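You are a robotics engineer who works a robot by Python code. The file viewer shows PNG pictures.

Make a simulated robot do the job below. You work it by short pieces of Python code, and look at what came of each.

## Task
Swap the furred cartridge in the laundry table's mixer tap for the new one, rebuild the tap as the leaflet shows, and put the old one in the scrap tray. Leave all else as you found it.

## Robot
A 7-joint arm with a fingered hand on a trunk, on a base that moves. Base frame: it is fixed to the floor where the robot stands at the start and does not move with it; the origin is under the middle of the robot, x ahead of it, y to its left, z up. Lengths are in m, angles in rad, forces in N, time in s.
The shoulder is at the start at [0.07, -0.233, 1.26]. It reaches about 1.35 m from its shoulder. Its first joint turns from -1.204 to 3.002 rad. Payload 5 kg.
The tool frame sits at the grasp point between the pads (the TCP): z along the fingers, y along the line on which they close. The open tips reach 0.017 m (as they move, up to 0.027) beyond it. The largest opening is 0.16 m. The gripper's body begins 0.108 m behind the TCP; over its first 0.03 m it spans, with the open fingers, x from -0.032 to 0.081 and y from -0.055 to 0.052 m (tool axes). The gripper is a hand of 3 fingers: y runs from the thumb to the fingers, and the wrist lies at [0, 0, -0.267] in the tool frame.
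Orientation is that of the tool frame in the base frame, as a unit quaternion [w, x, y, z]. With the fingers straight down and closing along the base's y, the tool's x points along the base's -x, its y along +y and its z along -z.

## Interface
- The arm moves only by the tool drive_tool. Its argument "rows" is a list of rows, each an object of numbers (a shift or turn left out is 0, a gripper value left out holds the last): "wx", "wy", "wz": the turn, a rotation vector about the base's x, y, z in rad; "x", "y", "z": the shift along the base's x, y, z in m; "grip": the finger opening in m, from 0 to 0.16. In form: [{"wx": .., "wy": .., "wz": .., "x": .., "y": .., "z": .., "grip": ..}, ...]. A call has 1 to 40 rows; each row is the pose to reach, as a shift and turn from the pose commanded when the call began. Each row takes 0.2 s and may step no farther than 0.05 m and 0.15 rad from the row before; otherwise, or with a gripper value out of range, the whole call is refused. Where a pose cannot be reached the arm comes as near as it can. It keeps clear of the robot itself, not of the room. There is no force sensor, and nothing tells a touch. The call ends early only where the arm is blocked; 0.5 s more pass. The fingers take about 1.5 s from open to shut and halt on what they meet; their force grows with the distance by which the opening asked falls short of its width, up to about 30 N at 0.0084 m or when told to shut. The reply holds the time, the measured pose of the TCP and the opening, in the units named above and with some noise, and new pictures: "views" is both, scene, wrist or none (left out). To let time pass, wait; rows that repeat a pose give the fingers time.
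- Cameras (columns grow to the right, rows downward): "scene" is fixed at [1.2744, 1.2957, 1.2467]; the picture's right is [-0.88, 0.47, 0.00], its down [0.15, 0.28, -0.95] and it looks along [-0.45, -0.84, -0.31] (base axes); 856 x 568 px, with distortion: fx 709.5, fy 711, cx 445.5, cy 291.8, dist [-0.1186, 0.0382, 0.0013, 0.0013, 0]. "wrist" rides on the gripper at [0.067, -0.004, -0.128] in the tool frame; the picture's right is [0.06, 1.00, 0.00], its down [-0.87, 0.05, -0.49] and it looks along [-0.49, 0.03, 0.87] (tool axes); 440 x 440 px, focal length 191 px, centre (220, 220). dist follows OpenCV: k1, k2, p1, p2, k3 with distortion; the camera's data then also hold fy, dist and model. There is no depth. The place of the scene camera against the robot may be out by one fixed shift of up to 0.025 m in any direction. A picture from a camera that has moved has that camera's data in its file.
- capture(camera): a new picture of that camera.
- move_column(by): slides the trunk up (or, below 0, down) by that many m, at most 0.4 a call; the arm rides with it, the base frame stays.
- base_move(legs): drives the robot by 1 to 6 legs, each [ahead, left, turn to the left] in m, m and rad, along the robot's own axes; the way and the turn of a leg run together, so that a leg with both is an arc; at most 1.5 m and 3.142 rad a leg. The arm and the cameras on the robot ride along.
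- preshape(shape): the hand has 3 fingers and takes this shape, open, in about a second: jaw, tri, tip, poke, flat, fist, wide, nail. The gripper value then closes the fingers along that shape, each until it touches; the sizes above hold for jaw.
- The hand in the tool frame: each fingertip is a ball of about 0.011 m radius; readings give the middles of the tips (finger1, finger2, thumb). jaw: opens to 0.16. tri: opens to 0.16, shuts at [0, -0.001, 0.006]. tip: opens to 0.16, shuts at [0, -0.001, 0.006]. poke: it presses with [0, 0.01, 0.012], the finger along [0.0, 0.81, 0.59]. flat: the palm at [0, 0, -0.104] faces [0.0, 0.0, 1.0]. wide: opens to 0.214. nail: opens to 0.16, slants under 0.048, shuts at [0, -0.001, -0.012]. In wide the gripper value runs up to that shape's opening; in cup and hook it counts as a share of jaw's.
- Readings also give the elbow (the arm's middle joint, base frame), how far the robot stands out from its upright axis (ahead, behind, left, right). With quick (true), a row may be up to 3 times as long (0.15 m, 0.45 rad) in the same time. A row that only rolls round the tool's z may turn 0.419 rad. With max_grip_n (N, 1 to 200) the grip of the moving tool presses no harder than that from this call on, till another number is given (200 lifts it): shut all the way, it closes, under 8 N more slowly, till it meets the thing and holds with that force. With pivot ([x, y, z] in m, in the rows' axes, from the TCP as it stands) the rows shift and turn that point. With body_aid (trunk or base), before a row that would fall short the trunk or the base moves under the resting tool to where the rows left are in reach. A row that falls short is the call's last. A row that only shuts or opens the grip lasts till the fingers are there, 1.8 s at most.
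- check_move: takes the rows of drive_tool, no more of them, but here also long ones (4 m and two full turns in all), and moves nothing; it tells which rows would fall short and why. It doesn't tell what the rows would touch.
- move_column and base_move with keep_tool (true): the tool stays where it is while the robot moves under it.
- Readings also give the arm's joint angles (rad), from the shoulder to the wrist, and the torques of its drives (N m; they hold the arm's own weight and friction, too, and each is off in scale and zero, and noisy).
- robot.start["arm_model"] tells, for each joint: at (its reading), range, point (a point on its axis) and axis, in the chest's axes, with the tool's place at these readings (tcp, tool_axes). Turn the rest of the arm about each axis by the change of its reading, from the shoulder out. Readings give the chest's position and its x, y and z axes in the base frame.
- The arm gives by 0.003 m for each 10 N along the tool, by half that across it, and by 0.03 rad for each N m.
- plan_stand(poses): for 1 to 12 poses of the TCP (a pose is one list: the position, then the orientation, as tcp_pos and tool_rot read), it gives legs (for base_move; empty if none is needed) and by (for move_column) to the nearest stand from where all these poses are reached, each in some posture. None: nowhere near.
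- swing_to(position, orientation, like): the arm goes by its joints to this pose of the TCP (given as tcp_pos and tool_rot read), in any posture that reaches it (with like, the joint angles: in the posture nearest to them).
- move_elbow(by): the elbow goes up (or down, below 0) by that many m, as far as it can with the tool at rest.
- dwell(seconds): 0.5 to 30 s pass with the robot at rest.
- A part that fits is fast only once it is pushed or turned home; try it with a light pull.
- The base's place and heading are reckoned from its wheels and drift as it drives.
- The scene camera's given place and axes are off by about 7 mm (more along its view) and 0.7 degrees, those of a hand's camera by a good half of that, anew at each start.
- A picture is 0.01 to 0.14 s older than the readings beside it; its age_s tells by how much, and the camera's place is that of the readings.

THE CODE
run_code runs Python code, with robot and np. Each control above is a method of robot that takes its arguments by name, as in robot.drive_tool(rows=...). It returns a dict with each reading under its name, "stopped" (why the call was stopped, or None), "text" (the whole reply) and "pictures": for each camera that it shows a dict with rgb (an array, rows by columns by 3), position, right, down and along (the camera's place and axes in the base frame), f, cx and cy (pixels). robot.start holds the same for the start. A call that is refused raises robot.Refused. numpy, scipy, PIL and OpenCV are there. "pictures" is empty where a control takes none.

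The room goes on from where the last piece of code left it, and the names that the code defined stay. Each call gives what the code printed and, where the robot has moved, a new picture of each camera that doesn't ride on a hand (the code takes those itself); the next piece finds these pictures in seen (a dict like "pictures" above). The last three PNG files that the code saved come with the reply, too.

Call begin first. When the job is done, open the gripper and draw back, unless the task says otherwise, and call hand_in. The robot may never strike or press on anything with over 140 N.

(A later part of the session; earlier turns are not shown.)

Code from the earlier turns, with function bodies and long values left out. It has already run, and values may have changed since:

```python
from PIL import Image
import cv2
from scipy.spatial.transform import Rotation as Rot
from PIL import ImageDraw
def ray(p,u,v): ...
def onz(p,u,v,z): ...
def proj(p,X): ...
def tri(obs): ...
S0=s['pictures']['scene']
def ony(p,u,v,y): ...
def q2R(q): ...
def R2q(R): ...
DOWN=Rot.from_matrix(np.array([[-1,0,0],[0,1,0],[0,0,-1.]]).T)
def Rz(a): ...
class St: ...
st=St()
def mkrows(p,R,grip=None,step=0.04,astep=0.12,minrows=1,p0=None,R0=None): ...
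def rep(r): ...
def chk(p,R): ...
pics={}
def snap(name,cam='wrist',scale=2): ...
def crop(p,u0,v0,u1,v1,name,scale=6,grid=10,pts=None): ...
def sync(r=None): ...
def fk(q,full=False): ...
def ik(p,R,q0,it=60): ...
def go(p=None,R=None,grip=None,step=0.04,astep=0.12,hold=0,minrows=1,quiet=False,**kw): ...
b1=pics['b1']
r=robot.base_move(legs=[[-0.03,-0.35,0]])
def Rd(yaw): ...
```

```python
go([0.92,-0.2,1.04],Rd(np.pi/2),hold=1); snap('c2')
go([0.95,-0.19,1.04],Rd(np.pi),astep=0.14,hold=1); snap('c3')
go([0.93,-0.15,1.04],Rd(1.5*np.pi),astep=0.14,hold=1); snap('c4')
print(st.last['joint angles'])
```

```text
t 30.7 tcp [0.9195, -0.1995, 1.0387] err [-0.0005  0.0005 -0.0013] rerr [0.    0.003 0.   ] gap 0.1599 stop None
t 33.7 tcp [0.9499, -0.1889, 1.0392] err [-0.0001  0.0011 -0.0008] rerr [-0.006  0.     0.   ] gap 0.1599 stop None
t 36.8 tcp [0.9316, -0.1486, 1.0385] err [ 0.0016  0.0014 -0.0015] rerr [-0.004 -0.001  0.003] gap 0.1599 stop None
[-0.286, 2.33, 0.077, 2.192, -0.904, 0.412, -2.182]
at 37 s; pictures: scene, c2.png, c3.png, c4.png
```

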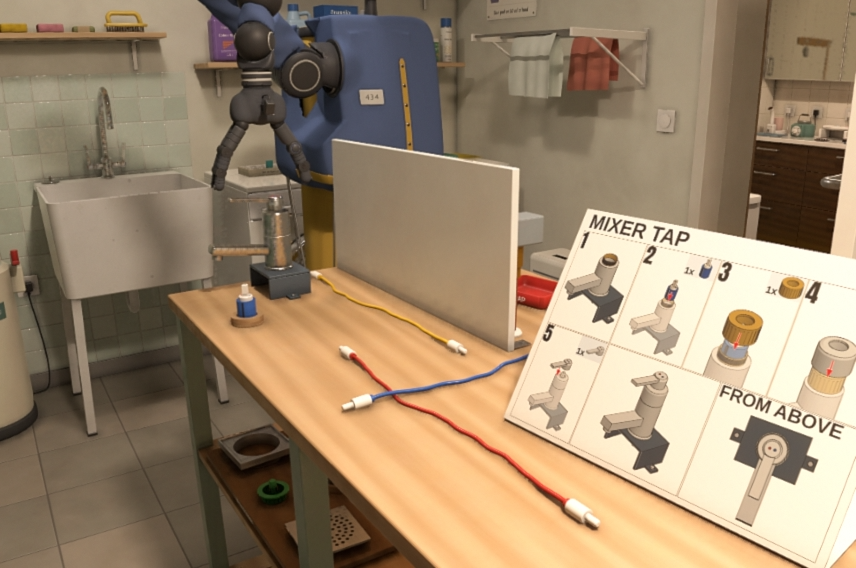

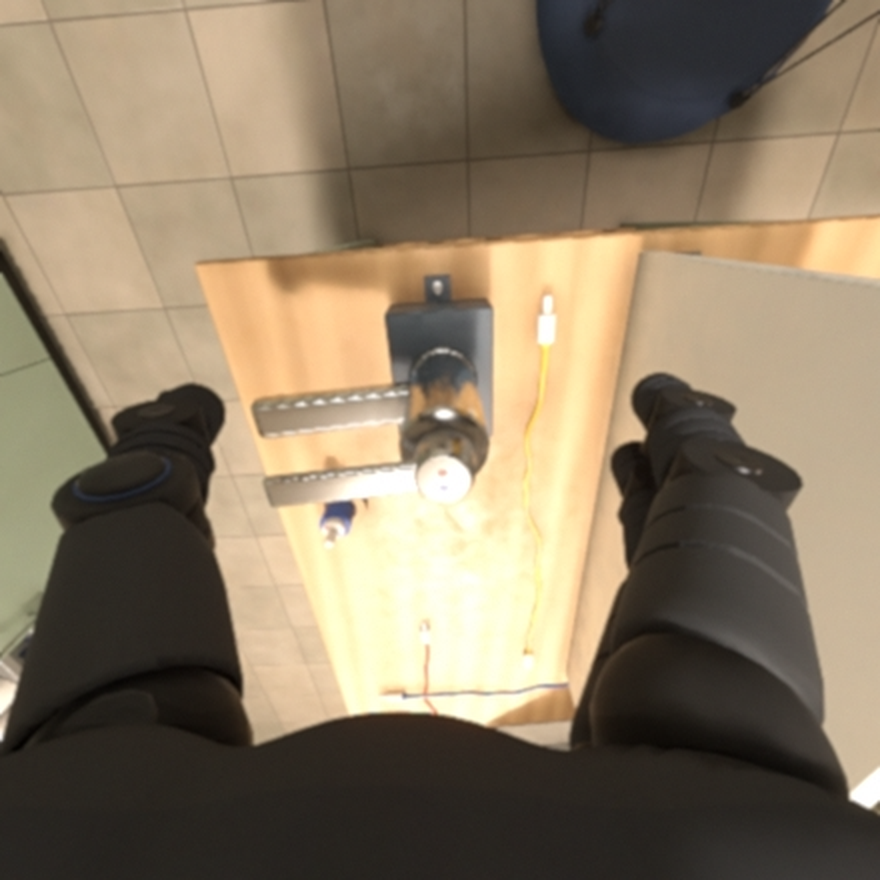

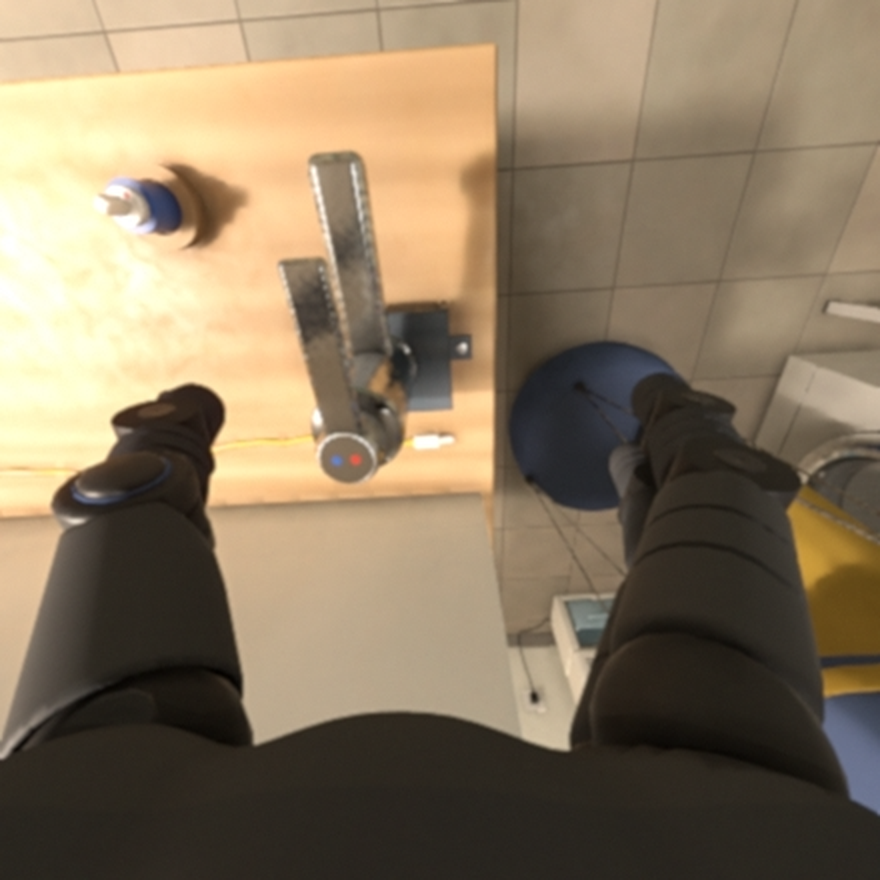

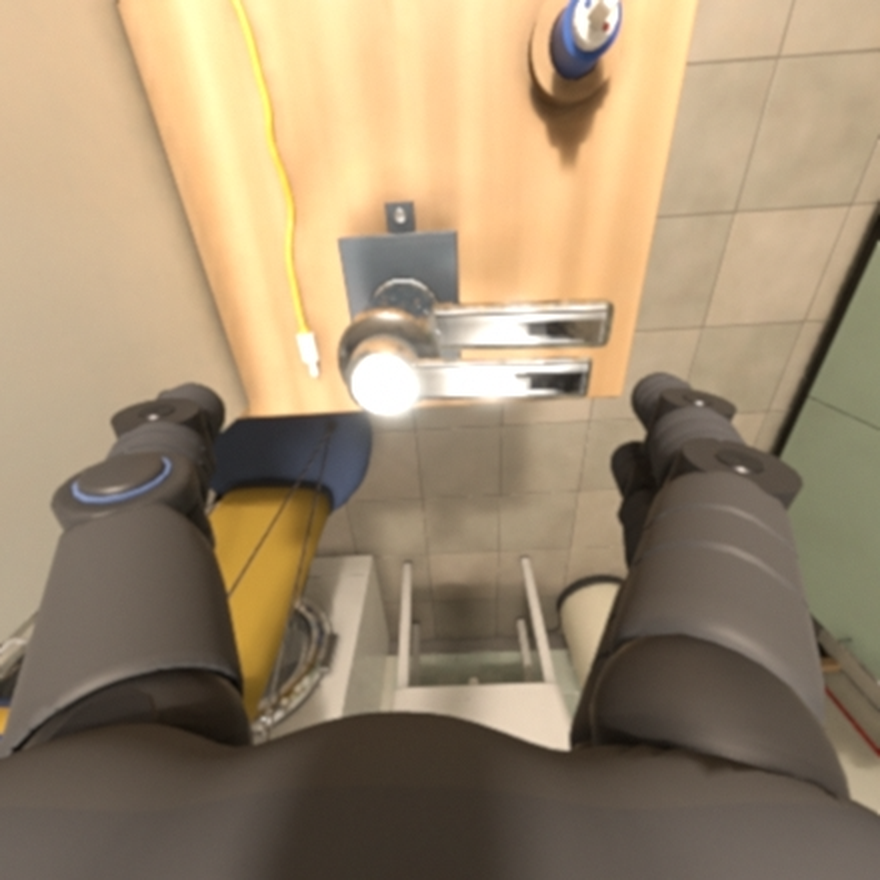

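```python
P=[robot.capture(camera='wrist')['pictures']['wrist'] for _ in range(5)]
print(np.array([np.r_[p['position'],p['along']] for p in P]))
c2,c3,c4=pics['c2'],pics['c3'],pics['c4']
print('hub',tri([(c2,444/2,479/2),(c3,346/2,457/2),(c4,386/2,384/2)]))
print('corner',tri([(c2,196/2,263/2),(c3,494/2,44/2),(c4,622/2,395/2)]))
print('cart',tri([(c2,329/2,544/2),(c3,102/2,204/2)]))
go([1.02,0.0,1.04],Rd(1.5*np.pi))
go([1.02,-0.0,0.92],hold=1); snap('d1')
go([1.02,0.0,1.04]); go(R=Rd(np.pi),astep=0.3);go([1.02,0.03,0.92],hold=1); snap('d2')
```

```text
[[ 0.9269 -0.0819  1.1672  0.0333 -0.4926 -0.8697]
 [ 0.9269 -0.0819  1.1672  0.0333 -0.4926 -0.8697]
 [ 0.9269 -0.0819  1.1672  0.0333 -0.4926 -0.8697]
 [ 0.9269 -0.0819  1.1672  0.0333 -0.4926 -0.8697]
 [ 0.9269 -0.0819  1.1672  0.0333 -0.4926 -0.8697]]
hub (array([ 0.9110829 , -0.14627395,  1.00220907]), [np.float64(0.004779470698290513), np.float64(0.00257717865758642), np.float64(0.004588202674354089)])
corner (array([ 1.12614324, -0.22050089,  0.80749517]), [np.float64(0.005644640698644003), np.float64(0.004306116130821435), np.float64(0.004108227990753242)])
cart (array([1.0158057 , 0.01878678, 0.89017467]), [np.float64(0.0029522467463946643), np.float64(0.0029522467463946335)])
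t 38.2 tcp [1.0202, 0.0003, 1.0401] err [0.0002 0.0003 0.0001] rerr [-0.007  0.001  0.003] gap 0.1599 stop None
t 40.0 tcp [1.0206, 0.0004, 0.9201] err [0.0006 0.0004 0.0001] rerr [-0.003 -0.003  0.003] gap 0.1599 stop None
t 41.7 tcp [1.0203, -0.0005, 1.04] err [ 0.0003 -0.0005  0.    ] rerr [-0.003 -0.003  0.003] gap 0.1599 stop None
t 43.3 tcp [1.021, 0.0014, 1.0399] err [ 0.001   0.0014 -0.0001] rerr [-0.002  0.008 -0.004] gap 0.1599 stop None
t 45.4 tcp [1.0205, 0.0316, 0.9197] err [ 0.0005  0.0016 -0.0003] rerr [-0.002  0.002  0.002] gap 0.1599 stop None
at 45 s; pictures: scene, d1.png, d2.png
```

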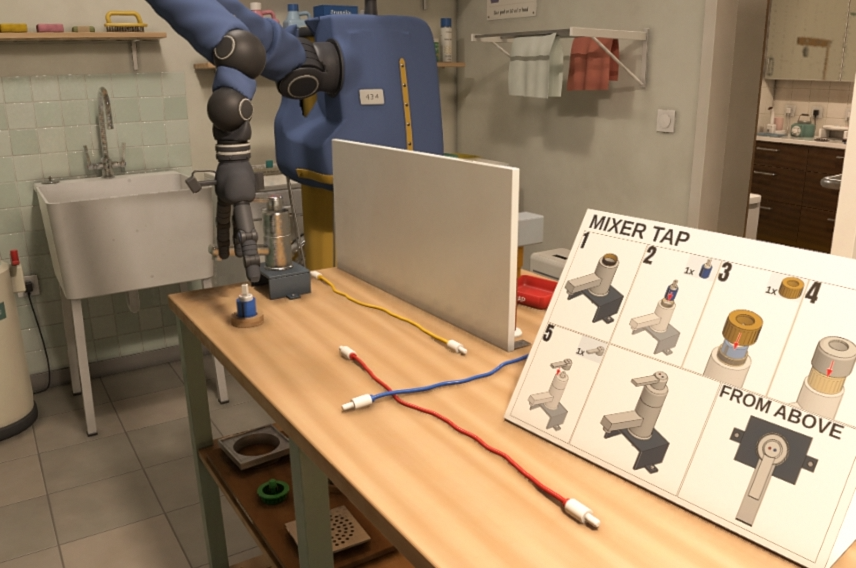

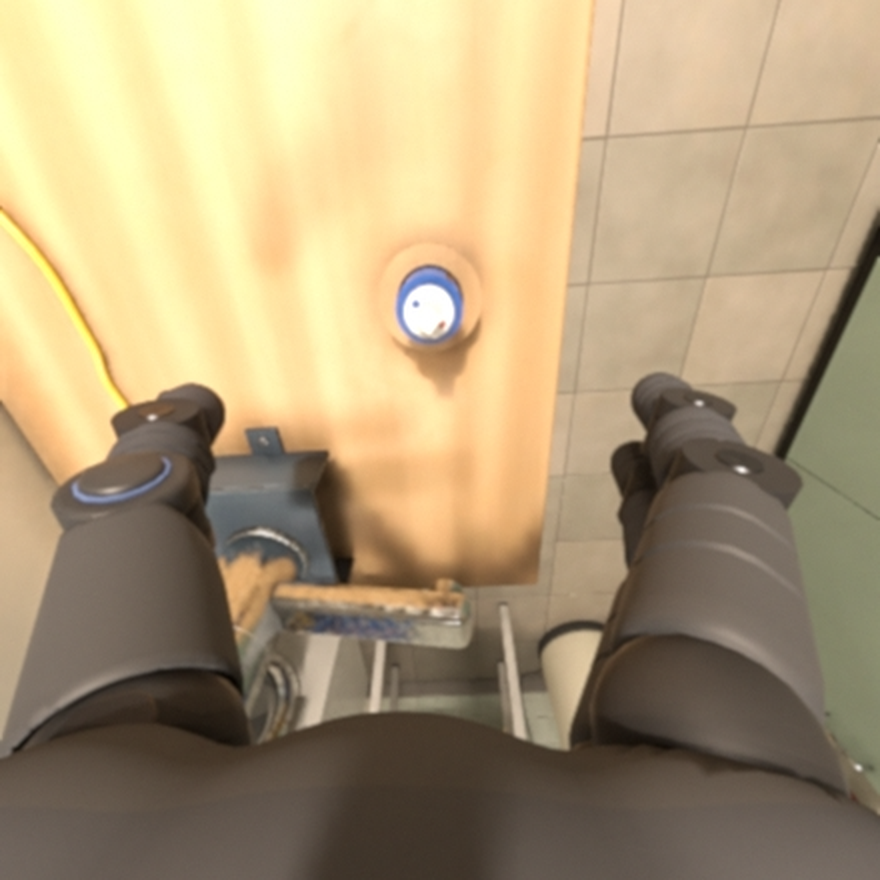

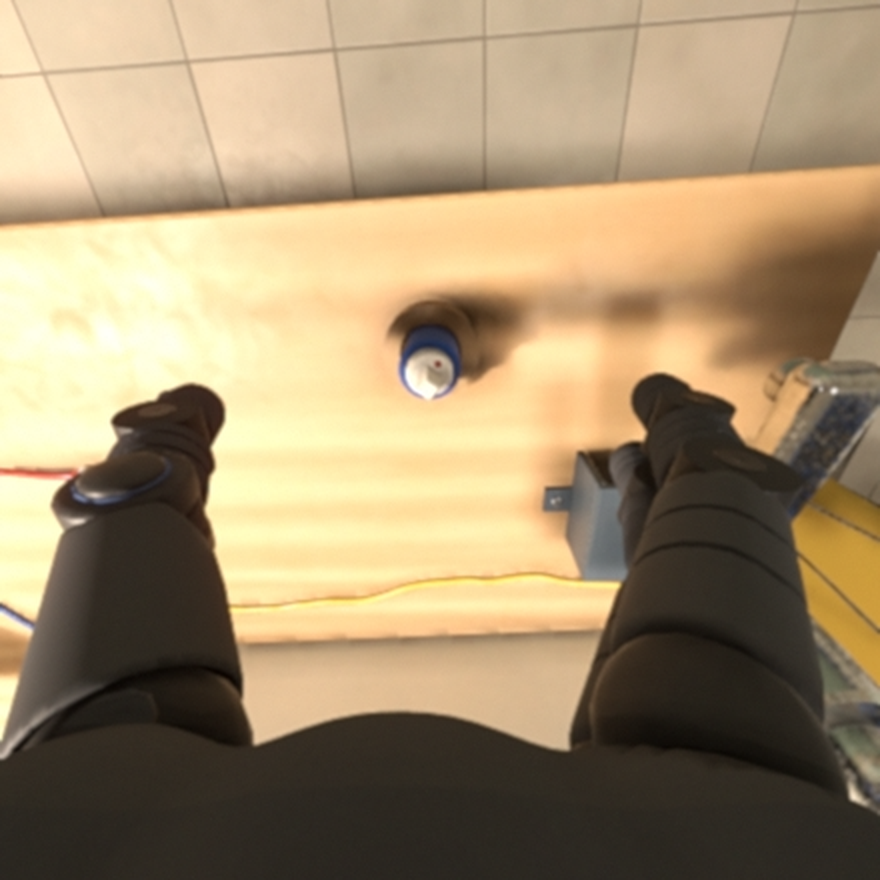

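```python
def snap(name,cam='wrist',scale=2):
    p=robot.capture(camera=cam)['pictures'][cam]; pics[name]=p
    p['cmd']=(st.p.copy(),st.R); p['meas']=(np.array(st.last['tcp_pos']),q2R(st.last['tool_rot']))
    if scale:
        im=Image.fromarray(p['rgb']); im.resize((im.width*scale,im.height*scale),Image.LANCZOS).save(name+'.png')
    return p
def Rt(yaw,tilt): # tilt>0: fingers swing forward (towards where the camera looks)
    return Rz(yaw)*Rot.from_rotvec([0,-tilt,0])*DOWN
go([1.02,0.03,1.08])
go([0.99,-0.08,1.07],Rt(np.pi,0.0),hold=1); snap('e1')
go([1.02,-0.12,1.06],Rt(np.pi,0.5),hold=1); snap('e2')
go([0.95,-0.05,1.08],Rt(1.25*np.pi,0.0),hold=1); snap('e3',scale=0)
go([0.94,-0.02,1.04],Rt(1.5*np.pi,0.3),hold=1); snap('e4')
print(st.last['joint angles'])
```

```text
t 47.0 tcp [1.0218, 0.0334, 1.0791] err [ 0.0018  0.0034 -0.0009] rerr [-0.002  0.004  0.002] gap 0.1599 stop None
t 48.4 tcp [0.9914, -0.0775, 1.0692] err [ 0.0014  0.0025 -0.0008] rerr [-0.002  0.002  0.002] gap 0.1599 stop None
t 50.1 tcp [1.0203, -0.1188, 1.0598] err [ 0.0003  0.0012 -0.0002] rerr [-0.002  0.001  0.   ] gap 0.1599 stop None
t 52.3 tcp [0.9515, -0.0498, 1.0797] err [ 0.0015  0.0002 -0.0003] rerr [-0.003  0.003 -0.001] gap 0.1599 stop None
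t 54.5 tcp [0.9422, -0.0176, 1.039] err [ 0.0022  0.0024 -0.001 ] rerr [ 0.     0.001 -0.   ] gap 0.1599 stop None
[-0.721, 2.464, 0.36, 1.667, -1.203, 0.77, -2.478]
at 54 s; pictures: scene, e1.png, e2.png, e4.png
```

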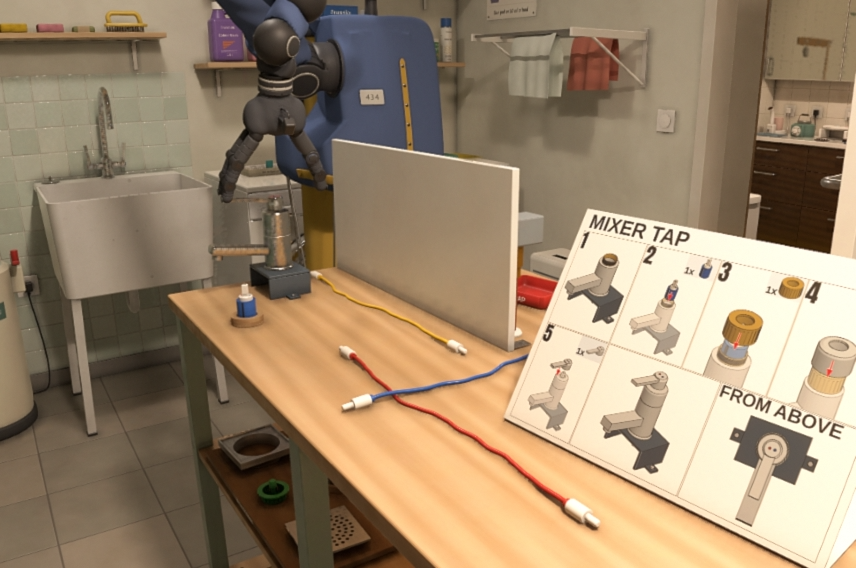

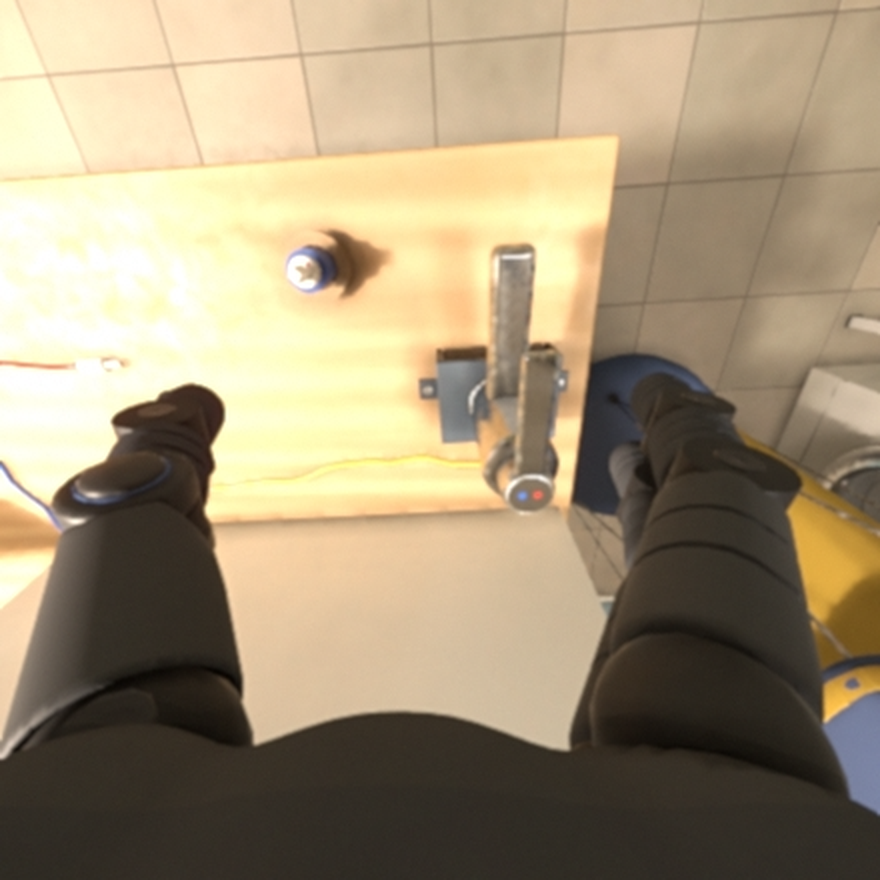

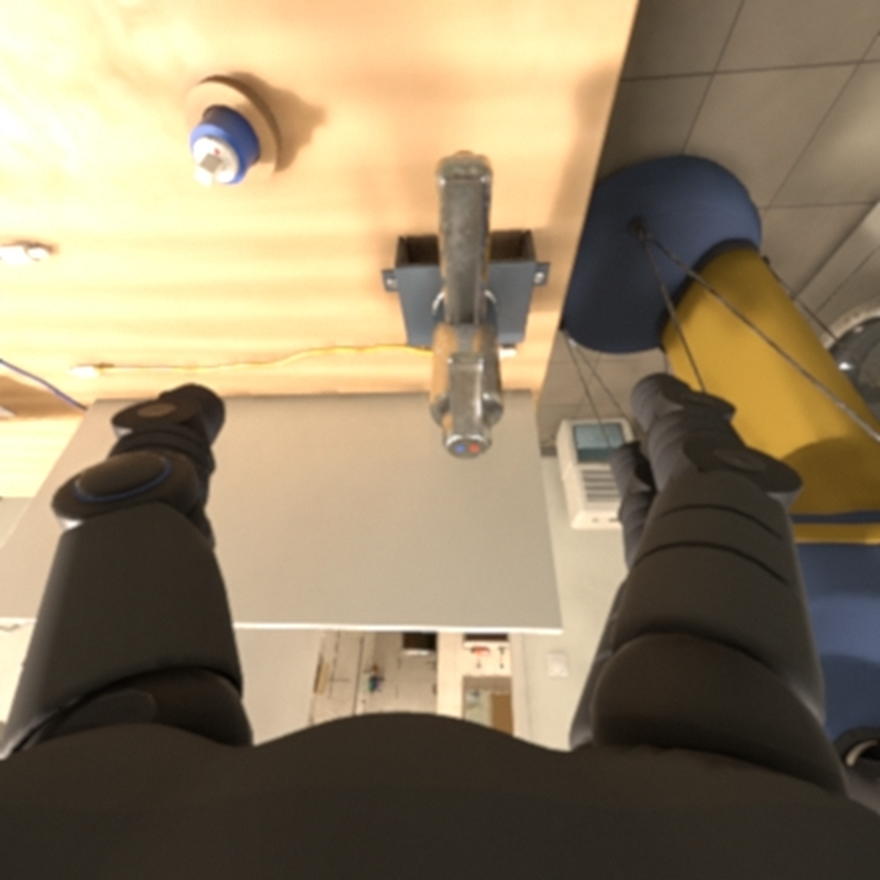

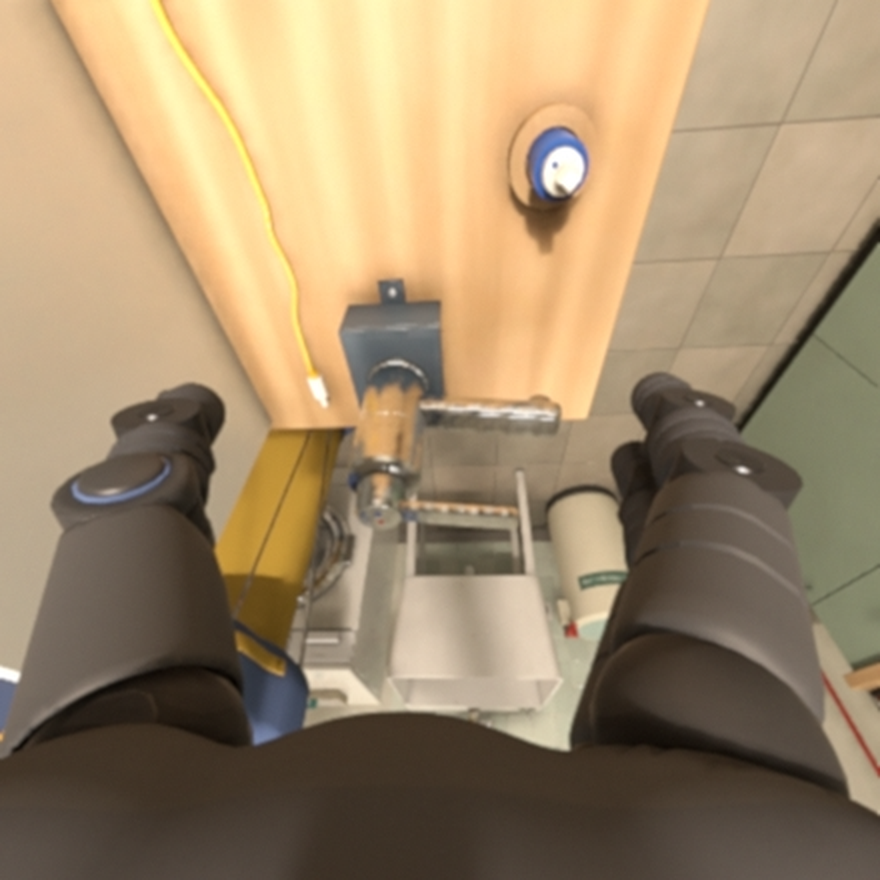

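```python
for U,V in [(345,168),(468,160),(590,152),(713,142),(232,177),(117,186),(184,10)]: print(onz(c2,U/2,V/2,0).round(3))
for U,V in [(513,168),(633,159),(756,150),(612,288),(511,294),(723,280)]: print(onz(c3,U/2,V/2,0).round(3))
def sheet(items,name,half=15,scale=8,cols=5):
    # items: (pic name,u,v)
    n=len(items);rows=(n+cols-1)//cols;W=2*half*scale
    S=Image.new('RGB',(cols*W,rows*W))
    for i,(nm,u,v) in enumerate(items):
        p=pics[nm]
        M=np.array([[scale,0,W/2-scale*u],[0,scale,W/2-scale*v]],float)
        im=Image.fromarray(cv2.warpAffine(p['rgb'],M,(W,W),flags=cv2.INTER_CUBIC))
        d=ImageDraw.Draw(im); d.ellipse([W/2-2,W/2-2,W/2+2,W/2+2],fill=(0,255,0)); d.text((3,3),'%d %s %.1f %.1f'%(i,nm,u,v),fill=(255,0,255))
        S.paste(im,((i%cols)*W,(i//cols)*W))
    S.save(name+'.png')
F=dict(
corner=dict(c1=(275,252),c2=(196,263),c3=(494,44),c4=(622,395),d1=(537,583),e1=(618,136),e4=(588,419)),
scrA=dict(c1=(446,268),c2=(437,287),c3=(461,347),e2=(541,274)),
scrB=dict(c4=(400,215),d1=(264,440),d2=(556,499),e1=(428,389),e2=(391,280),e4=(391,291)),
red=dict(c1=(452,373),c2=(441,472),c3=(355,459),e1=(537,495),e2=(473,447),e4=(380,521)),
blue=dict(c1=(453,382),c2=(442,487),c3=(336,461),e1=(522,496),e2=(460,448)),
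cblue=dict(d1=(416,304),e4=(555,165)),
cred=dict(c4=(604,27),d2=(438,364),e2=(218,151)))
items=[(k,U/2-.25,V/2-.25) for f in F.values() for k,(U,V) in f.items()]
sheet(items,'sh',half=10,scale=8,cols=7)
```

```text
[ 1.169 -0.372  0.   ]
[ 0.864 -0.407  0.   ]
[ 0.565 -0.442  0.   ]
[ 0.271 -0.48   0.   ]
[ 1.455 -0.335  0.   ]
[ 1.752 -0.298  0.   ]
[ 1.497 -0.629  0.   ]
[ 1.151 -0.367  0.   ]
[ 1.188 -0.662  0.   ]
[ 1.224 -0.96   0.   ]
[ 0.888 -0.695  0.   ]
[ 0.855 -0.407  0.   ]
[ 0.929 -1.006  0.   ]
at 54 s; pictures: sh.png
```

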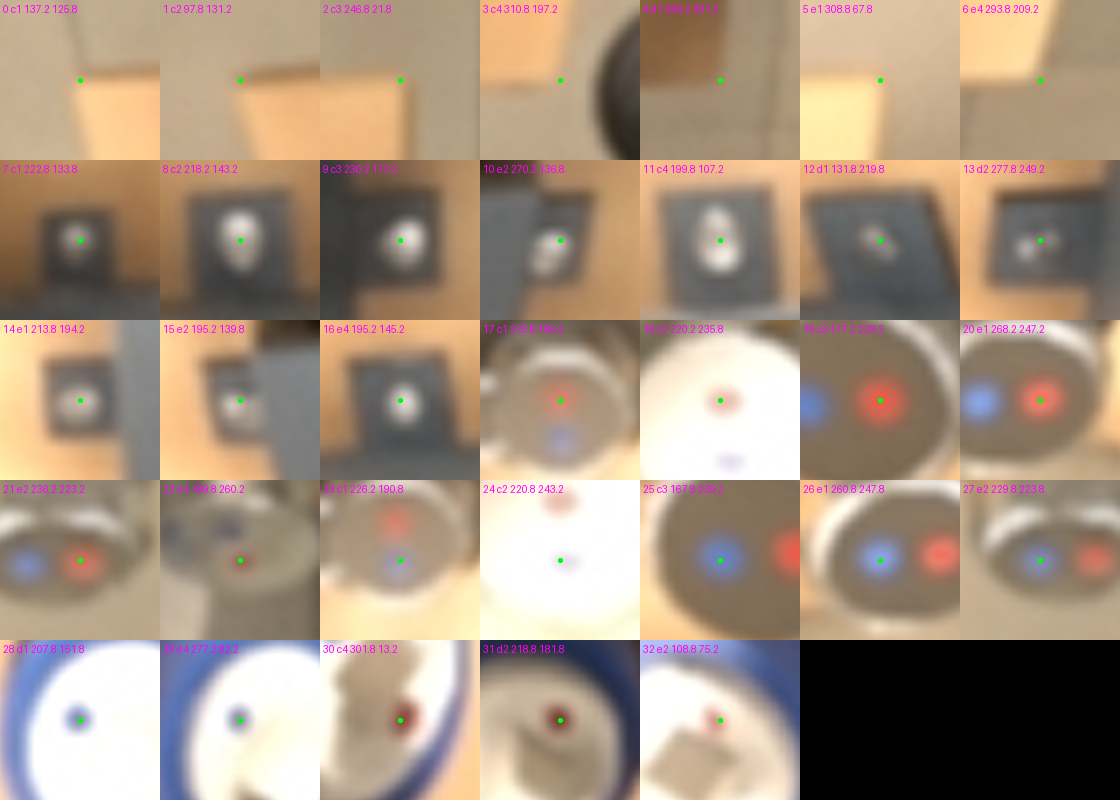

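```python
from scipy.optimize import least_squares
from scipy import ndimage as ndi
OBS={k:{n:(U/2-.25,V/2-.25) for n,(U,V) in f.items()} for k,f in F.items()}
def adj(k,n,du,dv): u,v=OBS[k][n]; OBS[k][n]=(u+du,v+dv)
adj('corner','c1',-.5,-.3);adj('corner','c2',-.5,0);adj('corner','c3',.4,-.4);adj('corner','c4',0,.6);adj('corner','d1',0,.4);adj('corner','e1',.3,-.2);adj('corner','e4',-.2,.3)
adj('scrA','c1',-.4,0);adj('scrA','c3',.4,0);adj('scrA','e2',-1.2,1.2);adj('scrB','d2',-.4,.6);adj('scrB','e1',-.3,.3);adj('scrB','e2',-.3,.6);adj('scrB','e4',.8,.4);adj('scrB','d1',-.2,.2)
adj('red','c2',.5,.1);adj('red','e2',.2,.4);adj('blue','c2',.8,.2);adj('blue','c1',0,.5);adj('blue','c3',0,-.3);adj('blue','e1',0,-.3);adj('cblue','d1',-.2,-.1);adj('cblue','e4',-.2,0);adj('cred','c4',.4,-.3);adj('cred','e2',-.5,0)
def gridpt(g,i,j):
    c,s_=np.cos(g[2]),np.sin(g[2]); return np.array([g[0]+g[3]*(c*i-s_*j),g[1]+g[3]*(s_*i+c*j),0])
g0=[1.16,-0.368,0.122,0.298]
FO=[]
for n in ['c1','c2','c3','c4','d1','d2','e1','e2','e3','e4']:
    p=pics[n]; G=cv2.cvtColor(p['rgb'],cv2.COLOR_RGB2GRAY).astype(np.float32)
    ex=gridpt(g0,1,0)-gridpt(g0,0,0); ey=gridpt(g0,0,1)-gridpt(g0,0,0); ex/=.298;ey/=.298
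    for i in range(-3,4):
        for j in range(-3,6):
            X=gridpt(g0,i,j)
            if (X-p['position'])@p['along']<0.3: continue
            uv=proj(p,X)[0]
            if not(6<uv[0]<434 and 6<uv[1]<330): continue
            a=np.arange(-24,25)*0.003
            A,B=np.meshgrid(a,a,indexing='ij')
            W=proj(p,X+A.reshape(-1,1)*ex+B.reshape(-1,1)*ey)
            I=ndi.map_coordinates(G,[W[:,1],W[:,0]],order=3,mode='nearest').reshape(49,49)
            if I.max()-I.min()>70 or I.mean()<70: continue
            res=[]
            for ax in (1,0):
                pr=I.mean(ax); d2=ndi.gaussian_filter1d(pr,1.8,order=2); k=np.argmax(d2[10:39])+10
                off=0.5*(d2[k-1]-d2[k+1])/(d2[k-1]-2*d2[k]+d2[k+1]); res.append(((k+off-24)*0.003,d2[k]))
            if min(res[0][1],res[1][1])>0.7:
                uv2=proj(p,X+res[0][0]*ex+res[1][0]*ey)[0]; FO.append((n,i,j,*uv2))
print(len(FO))
names=sorted({n for f in OBS.values() for n in f}|{f[0] for f in FO})
def corr(p,c,e=None):
    Rm=np.array([p['right'],p['down'],p['along']]).T
    U_,_,Vt=np.linalg.svd(Rm);Rm=U_@Vt
    pos=np.array(p['position'])+Rm@c[:3]; Rn=Rm@Rot.from_rotvec(c[3:6]).as_matrix()
    if e is not None:
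        pos=pos+e[:3]; Rn=Rot.from_rotvec(e[3:]).as_matrix()@Rn
    q=dict(p); q.update(position=pos,right=Rn[:,0],down=Rn[:,1],along=Rn[:,2],f=p['f']*(1+c[6])); return q
keys=list(OBS)
X0=np.array([tri([(pics[n],*uv) for n,uv in OBS[k].items()])[0] for k in keys])
def resid(x):
    c=x[:7];g=x[7:11];X=x[11:11+3*len(keys)].reshape(-1,3);E=x[11+3*len(keys):].reshape(-1,6)
    C={n:corr(pics[n],c,E[i]) for i,n in enumerate(names)}
    r=[]
    for k,Xk in zip(keys,X):
        for n,uv in OBS[k].items(): r+=list((proj(C[n],Xk)[0]-uv)/0.35)
    for n,i,j,u,v in FO: r+=list((proj(C[n],gridpt(g,i,j))[0]-(u,v))/0.35)
    r+=list((E/np.array([.0006]*3+[.002]*3)).ravel()); r+=list(c/np.array([.005]*3+[.01]*3+[.003]))
    return np.array(r)
x0=np.r_[np.zeros(7),g0,X0.ravel(),np.zeros(6*len(names))]
sol=least_squares(resid,x0,loss='soft_l1',x_scale=0.001)
x=sol.x; CAL=x[:7]; cov=np.linalg.inv(sol.jac.T@sol.jac); sd=np.sqrt(np.diag(cov))
print(CAL.round(4),sd[:7].round(4),x[7:11].round(4),np.sqrt(np.mean(sol.fun**2)))
for k,Xk,sk in zip(keys,x[11:].reshape(-1,3),sd[11:].reshape(-1,3)): print(k,Xk.round(4),sk.round(4))
EE=dict(zip(names,x[11+3*len(keys):].reshape(-1,6)))
for n in names: print(n,EE[n].round(4))
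```

```text
60
[ 0.0055 -0.0003 -0.0041 -0.0009 -0.0003  0.0081  0.0007] [0.0006 0.001  0.0016 0.001  0.0018 0.0025 0.002 ] [ 1.1512 -0.3747  0.1158  0.2991] 0.5089610491450323
corner [ 1.1324 -0.2255  0.7999] [0.0008 0.0009 0.0019]
scrA [ 0.9178 -0.219   0.8072] [0.0008 0.0006 0.0021]
scrB [ 0.9013 -0.0753  0.8063] [0.0007 0.0006 0.0019]
red [ 0.9104 -0.152   1.0007] [0.0006 0.0005 0.0017]
blue [ 0.9093 -0.1423  1.001 ] [0.0006 0.0005 0.0017]
cblue [1.0122 0.0355 0.8544] [0.0007 0.0009 0.0037]
cred [1.0252 0.0268 0.8536] [0.0007 0.0007 0.0019]
c1 [ 0.0003  0.0002 -0.      0.0011  0.0006  0.0004]
c2 [-0.0008  0.0001  0.0005  0.0002 -0.      0.0001]
c3 [ 0.0005 -0.0002  0.0002  0.0008 -0.0003  0.0002]
c4 [ 0.0001 -0.0001 -0.0006 -0.0006 -0.0009 -0.0009]
d1 [-0.      0.0001 -0.0001  0.0003 -0.0005 -0.0001]
d2 [-0.     -0.0001  0.0003 -0.001  -0.001   0.0008]
e1 [ 0.      0.0006 -0.0006  0.0012  0.0005 -0.0012]
e2 [ 0.0001 -0.0003 -0.0001  0.0007 -0.0008  0.001 ]
e3 [ 0.0001 -0.      0.      0.     -0.0005  0.    ]
e4 [-0.0009 -0.0002  0.0002 -0.0003  0.0007 -0.0012]
at 54 s; pictures: none, as the robot has not moved
```

```python
def C(n): return corr(pics[n],CAL,EE.get(n)) if 'dist' not in pics[n] else scn(pics[n])
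TAP=np.array([0.9098,-0.1472]); TH=np.radians(6.55); ZT=0.80
ux=np.array([np.cos(TH),np.sin(TH),0]); uy=np.array([-np.sin(TH),np.cos(TH),0]); uz=np.array([0,0,1.])
def circ(c,r,z,n=48): 
    a=np.linspace(0,2*np.pi,n+1); return np.stack([c[0]+r*np.cos(a),c[1]+r*np.sin(a),np.full(n+1,z)],1)
def over(n,curves,center,half,name=None,size=600,dots=False):
    p=C(n) if isinstance(n,str) else n
    u,v=proj(p,center)[0] if len(center)==3 else center
    sc=size/(2*half); M=np.array([[sc,0,size/2-sc*u],[0,sc,size/2-sc*v]],float)
    im=Image.fromarray(cv2.warpAffine(p['rgb'],M,(size,size),flags=cv2.INTER_CUBIC)); d=ImageDraw.Draw(im)
    cols=[(0,255,0),(255,0,255),(0,255,255),(255,0,0),(255,255,0),(0,0,255)]
    for i,cv in enumerate(curves):
        W=proj(p,cv)*sc+M[:,2]
        if dots or len(W)==1:
            for a,b in W: d.ellipse([a-1,b-1,a+1,b+1],fill=cols[i%6])
        else: d.line([tuple(a) for a in W],fill=cols[i%6])
    d.text((3,3),'%s c=(%.1f,%.1f) sc=%.2f'%(n if isinstance(n,str) else '',u,v,sc),fill=(255,0,255))
    if name: im.save(name+'.png')
    return im
def tile(ims,name,cols=2):
    w,h=ims[0].size; S=Image.new('RGB',(w*min(cols,len(ims)),h*((len(ims)+cols-1)//cols)))
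    for i,im in enumerate(ims): S.paste(im,((i%cols)*w,(i//cols)*h))
    S.save(name+'.png')
pics['S0']=S0
SC=np.zeros(7)
def scn(p):
    q=corr(p,SC); return q
# scene camera: shift only, from known points
kp=[((1.1324,-0.2255,0.80),(168.5,295)),((0.9013,-0.0753,0.8063),(293.3,294.8)),((0.9098,-0.1472,1.001),(274.5,195.7)),((1.0187,0.031,0.854),(245.5,294.6))]
def rs(x):
    q=corr(S0,np.r_[x,0]); return np.r_[np.concatenate([proj(q,np.array(X))[0]-uv for X,uv in kp])/0.4,x[:3]/0.03,x[3:]/0.012]
so=least_squares(rs,np.zeros(6),x_scale=0.01); SC=np.r_[so.x,0]; print(SC.round(4),so.fun.round(2))
mod=[circ(TAP,0.017,1.001),circ(TAP,0.017,0.972),circ(TAP,0.028,0.970),circ(TAP,0.028,0.918),circ(TAP,0.028,0.85)]
ctr=np.r_[TAP,0.95]
tile([over('S0',mod,ctr,55,dots=True),over('e4',mod,ctr,55,dots=True),over('c2',mod,ctr,55,dots=True),over('c3',mod,ctr,55,dots=True)],'o')
```

```text
[ 0.0104  0.0042  0.0151  0.0193 -0.0112 -0.      0.    ] [ 0.03 -0.96  0.65  0.69 -1.21  0.02  0.49  0.18  0.35  0.14  0.5   1.61
 -0.94 -0.  ]
at 54 s; pictures: o.png
```

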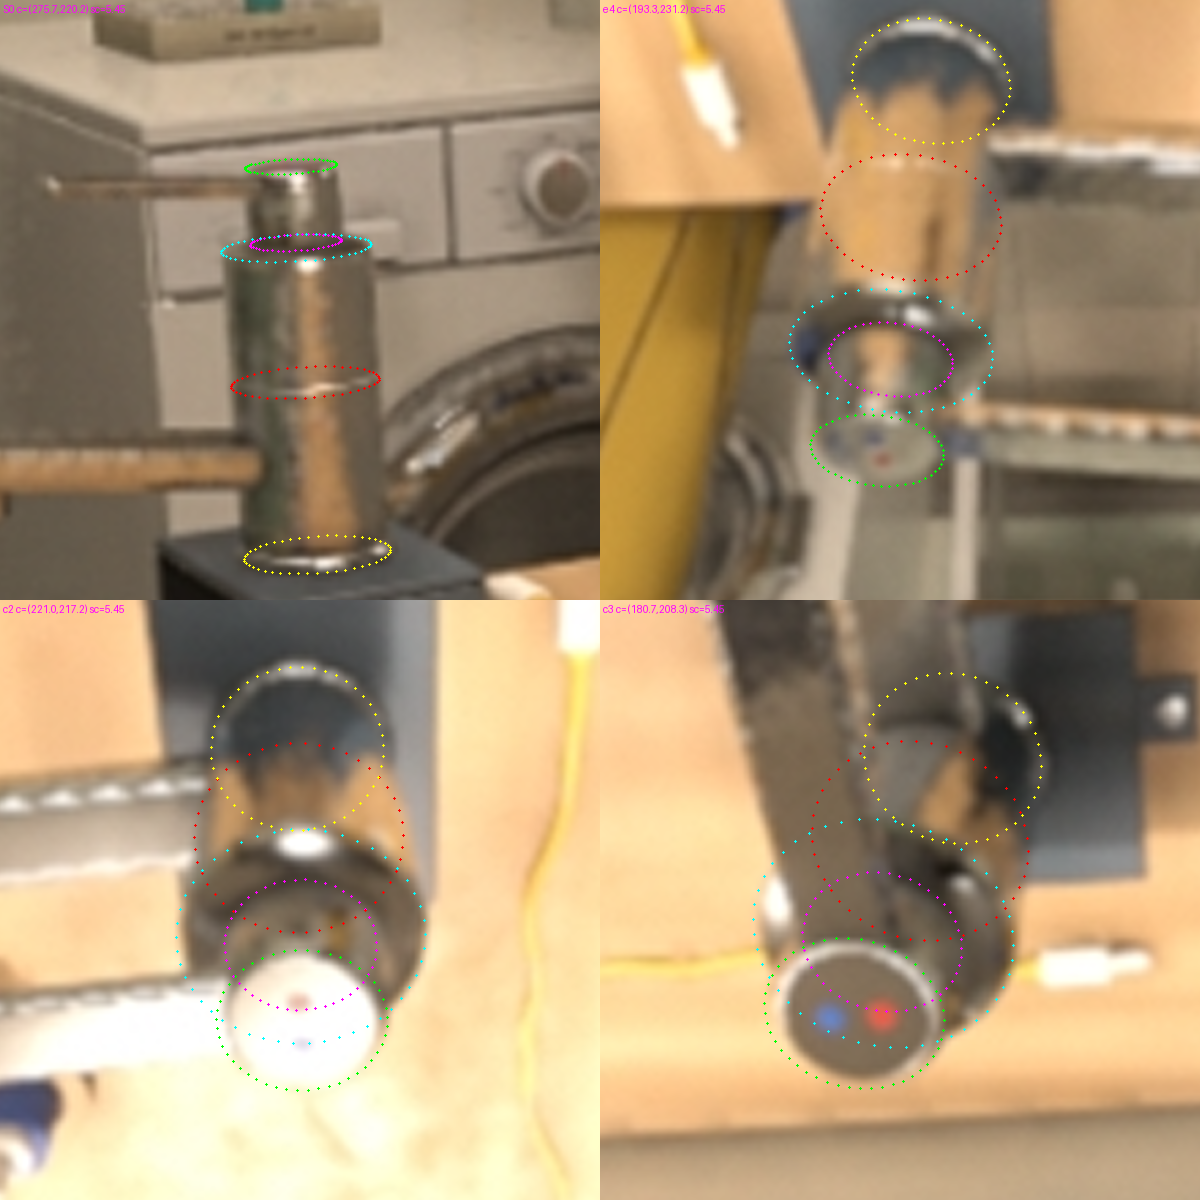

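```python
def margin(p,R,dbase=(0,0,0),q0=None):
    cp=np.array(st.last['chest position'])+dbase; CA=np.array(st.last['chest axes'])
    q,e,m=ik(CA@(np.array(p)-cp),CA@R.as_matrix(),st.last['joint angles'] if q0 is None else q0)
    return '%5.2f'%m if e<2e-3 else '  -  '
pts=[(0.91,-0.147,1.1),(0.91,-0.147,0.93),(1.019,0.031,0.835),(0.92,0.03,0.815),(0.88,0.1,0.83),(0.96,0.13,0.815),(1.05,-0.05,0.82),(1.0,0.12,1.0)]
for db in [(0,0,0),(0,0,-0.1),(0,0.07,0),(0,0.07,-0.1),(-0.05,0.07,-0.1)]:
    print(db,[margin(p,Rd(np.pi),db) for p in pts])
go([1.0,0.05,1.08],Rd(1.5*np.pi-0.2))
ims=[];imw=[]
for sh in ['jaw','tri','tip']:
    r=robot.preshape(shape=sh)
    r=go(grip=0.035,hold=1,quiet=True); print(sh,r['finger_gap'],r['fingertips'])
    snap('t_'+sh,scale=0); snap('ts_'+sh,'scene',scale=0)
    ims.append(over('ts_'+sh,[],st.p+[0,0,0.05],50,size=400)); imw.append(over('t_'+sh,[],(220,230),130,size=400))
tile(ims+imw,'o',3)
```

```text
(0, 0, 0) [' 0.30', ' 0.32', ' 0.22', ' 0.14', ' 0.07', ' 0.03', ' 0.34', ' 0.16']
(0, 0, -0.1) [' 0.22', ' 0.32', ' 0.29', ' 0.24', ' 0.14', ' 0.15', ' 0.40', ' 0.11']
(0, 0.07, 0) [' 0.20', ' 0.18', ' 0.33', ' 0.22', ' 0.14', ' 0.12', ' 0.48', ' 0.24']
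(0, 0.07, -0.1) [' 0.24', ' 0.17', ' 0.36', ' 0.31', ' 0.21', ' 0.23', ' 0.46', ' 0.19']
(-0.05, 0.07, -0.1) [' 0.23', ' 0.23', ' 0.39', ' 0.34', ' 0.24', ' 0.26', ' 0.47', ' 0.20']
t 55.7 tcp [1.001, 0.0512, 1.0796] err [ 0.001   0.0012 -0.0004] rerr [-0.005  0.003  0.   ] gap 0.1599 stop None
jaw 0.0351 [[0.0155, 0.0272, 0.0051], [-0.0153, 0.0265, 0.0063], [0.0006, -0.028, 0.0041]]
tri 0.0347 [[0.0154, 0.0286, 0.0063], [-0.0153, 0.0286, 0.0059], [0.0002, -0.0292, 0.005]]
tip 0.0348 [[0.0149, 0.0278, 0.0063], [-0.0155, 0.0276, 0.0059], [-0.0005, -0.0284, 0.0053]]
at 67 s; pictures: scene, o.png
```

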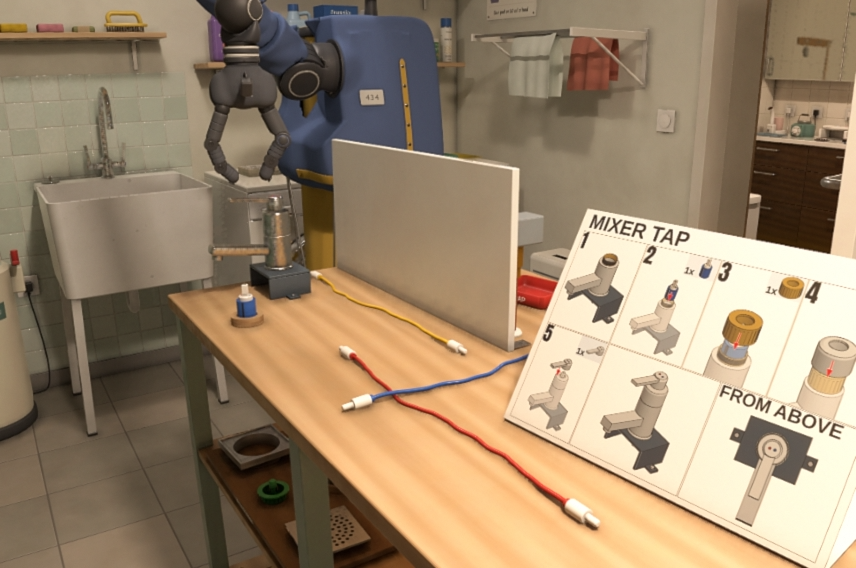

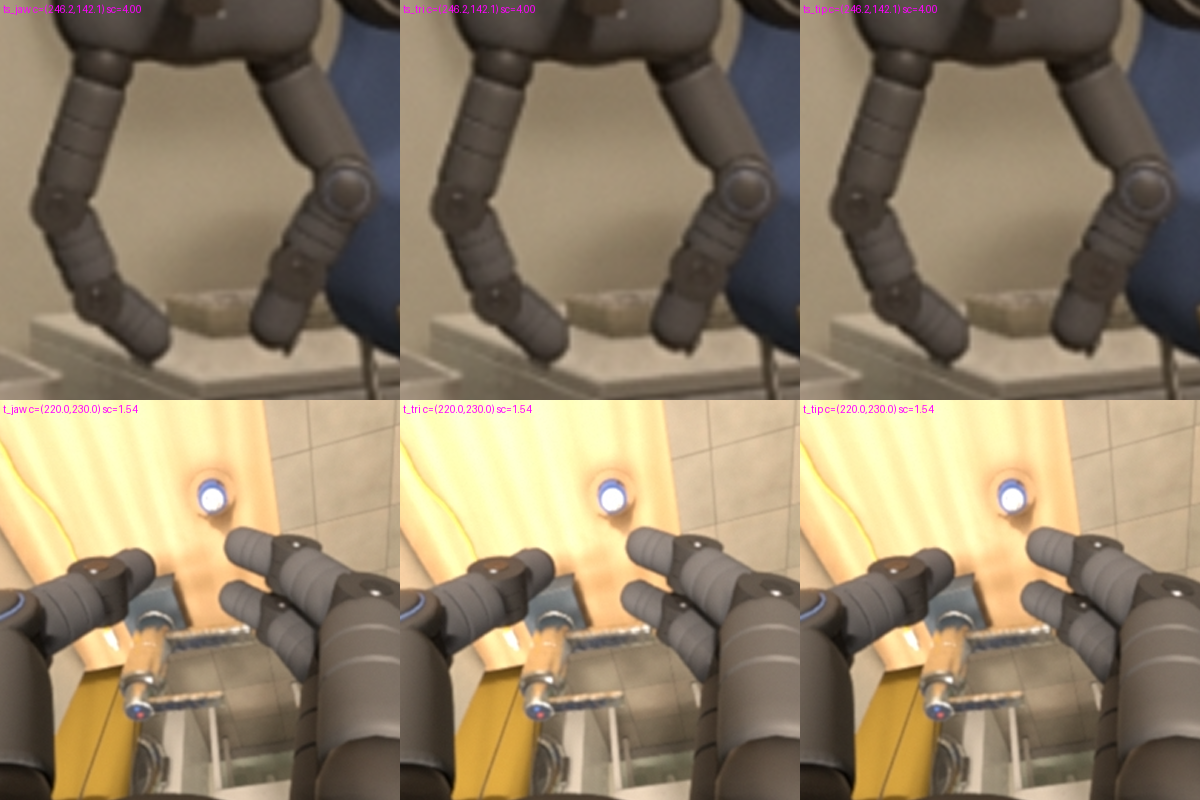

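```python
r=robot.preshape(shape='jaw')
r=robot.move_column(by=-0.07,keep_tool=True); print(r['text']); st.last=r
def meas(n=4,show=False):
    P=[];Q=[];Ft=[];T=[];G=[]
    for _ in range(n):
        r=robot.dwell(seconds=0.5); P.append(r['tcp_pos']);Q.append(q2R(r['tool_rot']).as_quat());Ft.append(r['fingertips']);T.append(r['joint torques']);G.append(r['finger_gap'])
    st.last=r
    m=St(); m.p=np.mean(P,0); m.R=Rot.from_quat(Q).mean(); m.ft=np.mean(Ft,0); m.T=np.mean(T,0); m.gap=np.mean(G); m.sp=np.std(P,0); m.sT=np.std(T,0); m.sft=np.std(Ft,0); m.q=np.array(r['joint angles'])
    st.m=m
    if show: print('meas',m.p.round(4),'dcmd',(m.p-st.p).round(4),'rot',(m.R*st.R.inv()).as_rotvec().round(3),'gap %.4f'%m.gap,'T',m.T.round(2))
    return m
m=meas(8,True); print(m.sp,m.sT,m.sft)
def fine(p,R=None,n=4,it=3,tol=0.0003,rot=True):
    p=np.array(p,float); R=st.R if R is None else R
    for k in range(it):
        m=meas(n); e=p-m.p; er=(R*m.R.inv()).as_rotvec()
        if np.abs(e).max()<tol and (np.abs(er).max()<0.003 or not rot): break
        go(st.p+e,(Rot.from_rotvec(er)*st.R) if rot else st.R,quiet=True)
    else:
        m=meas(n); e=p-m.p; er=(R*m.R.inv()).as_rotvec()
    print('fine: at',m.p.round(4),'err',(-e).round(4),'rerr',(-er).round(3)); return m
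YL=np.pi+TH
pL=np.r_[TAP,0]+0.0017*uy
go(pL+[0,0,1.08],Rd(YL),grip=0.06)
go(pL+[0,0,1.03]); fine(pL+[0,0,1.03],Rd(YL)); snap('f1')
over('f1',mod,ctr,70,'o',dots=True)
```

```text
time_s: 70.0
tcp_pos: [1.0014, 0.051, 1.0796]
tool_rot: [0.002, 0.773, 0.634, -0.002]
finger_gap: 0.1594
shape: jaw
fingertips: [[0.0145, 0.091, 0.0067], [-0.0152, 0.0906, 0.0059], [-0.0007, -0.0921, 0.0048]]
joint angles: [-0.565, 2.384, 0.382, 1.58, -1.204, 0.654, -2.367]
joint torques: [37.16, 26.22, 11.64, -7.97, 0.04, -0.4, -0.39]
elbow: [1.062, -0.3829, 1.5275]
trunk travel left (down, up): [-0.58, 0.36]
robot x, y, heading: [0.4658, -0.7396, 1.619]
stands out: [0.851, 0.28, 0.28, 0.713]
chest position: [0.4738, -0.733, 1.1911]
chest axes: [[-0.0527, 0.9986, -0.0039], [-0.9986, -0.0527, 0.0052], [0.005, 0.0042, 1.0]]
meas [1.0014 0.0508 1.0792] dcmd [ 0.0014  0.0008 -0.0008] rot [-0.006  0.001  0.003] gap 0.1594 T [ 3.758e+01  2.680e+01  1.131e+01 -8.320e+00 -2.000e-02 -3.000e-01
 -4.200e-01]
[0.00000000e+00 6.93889390e-18 3.30718914e-05] [0.30279686 0.35561347 0.29244658 0.31526774 0.05562149 0.02642797
 0.05471517] [[0.00000000e+00 1.38777878e-17 8.67361738e-19]
 [1.73472348e-18 0.00000000e+00 8.67361738e-19]
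 [0.00000000e+00 1.38777878e-17 0.00000000e+00]]
t 76.7 tcp [0.9093, -0.1446, 1.0789] err [-0.0003  0.0009 -0.0011] rerr [-0.     0.002 -0.   ] gap 0.0594 stop None
t 78.0 tcp [0.9107, -0.1452, 1.029] err [ 0.0011  0.0003 -0.001 ] rerr [-0.006  0.004  0.004] gap 0.0596 stop None
fine: at [ 0.9084 -0.1452  1.0307] err [-0.0012  0.0003  0.0007] rerr [0.002 0.002 0.004]
at 88 s; pictures: scene, f1.png, o.png
```

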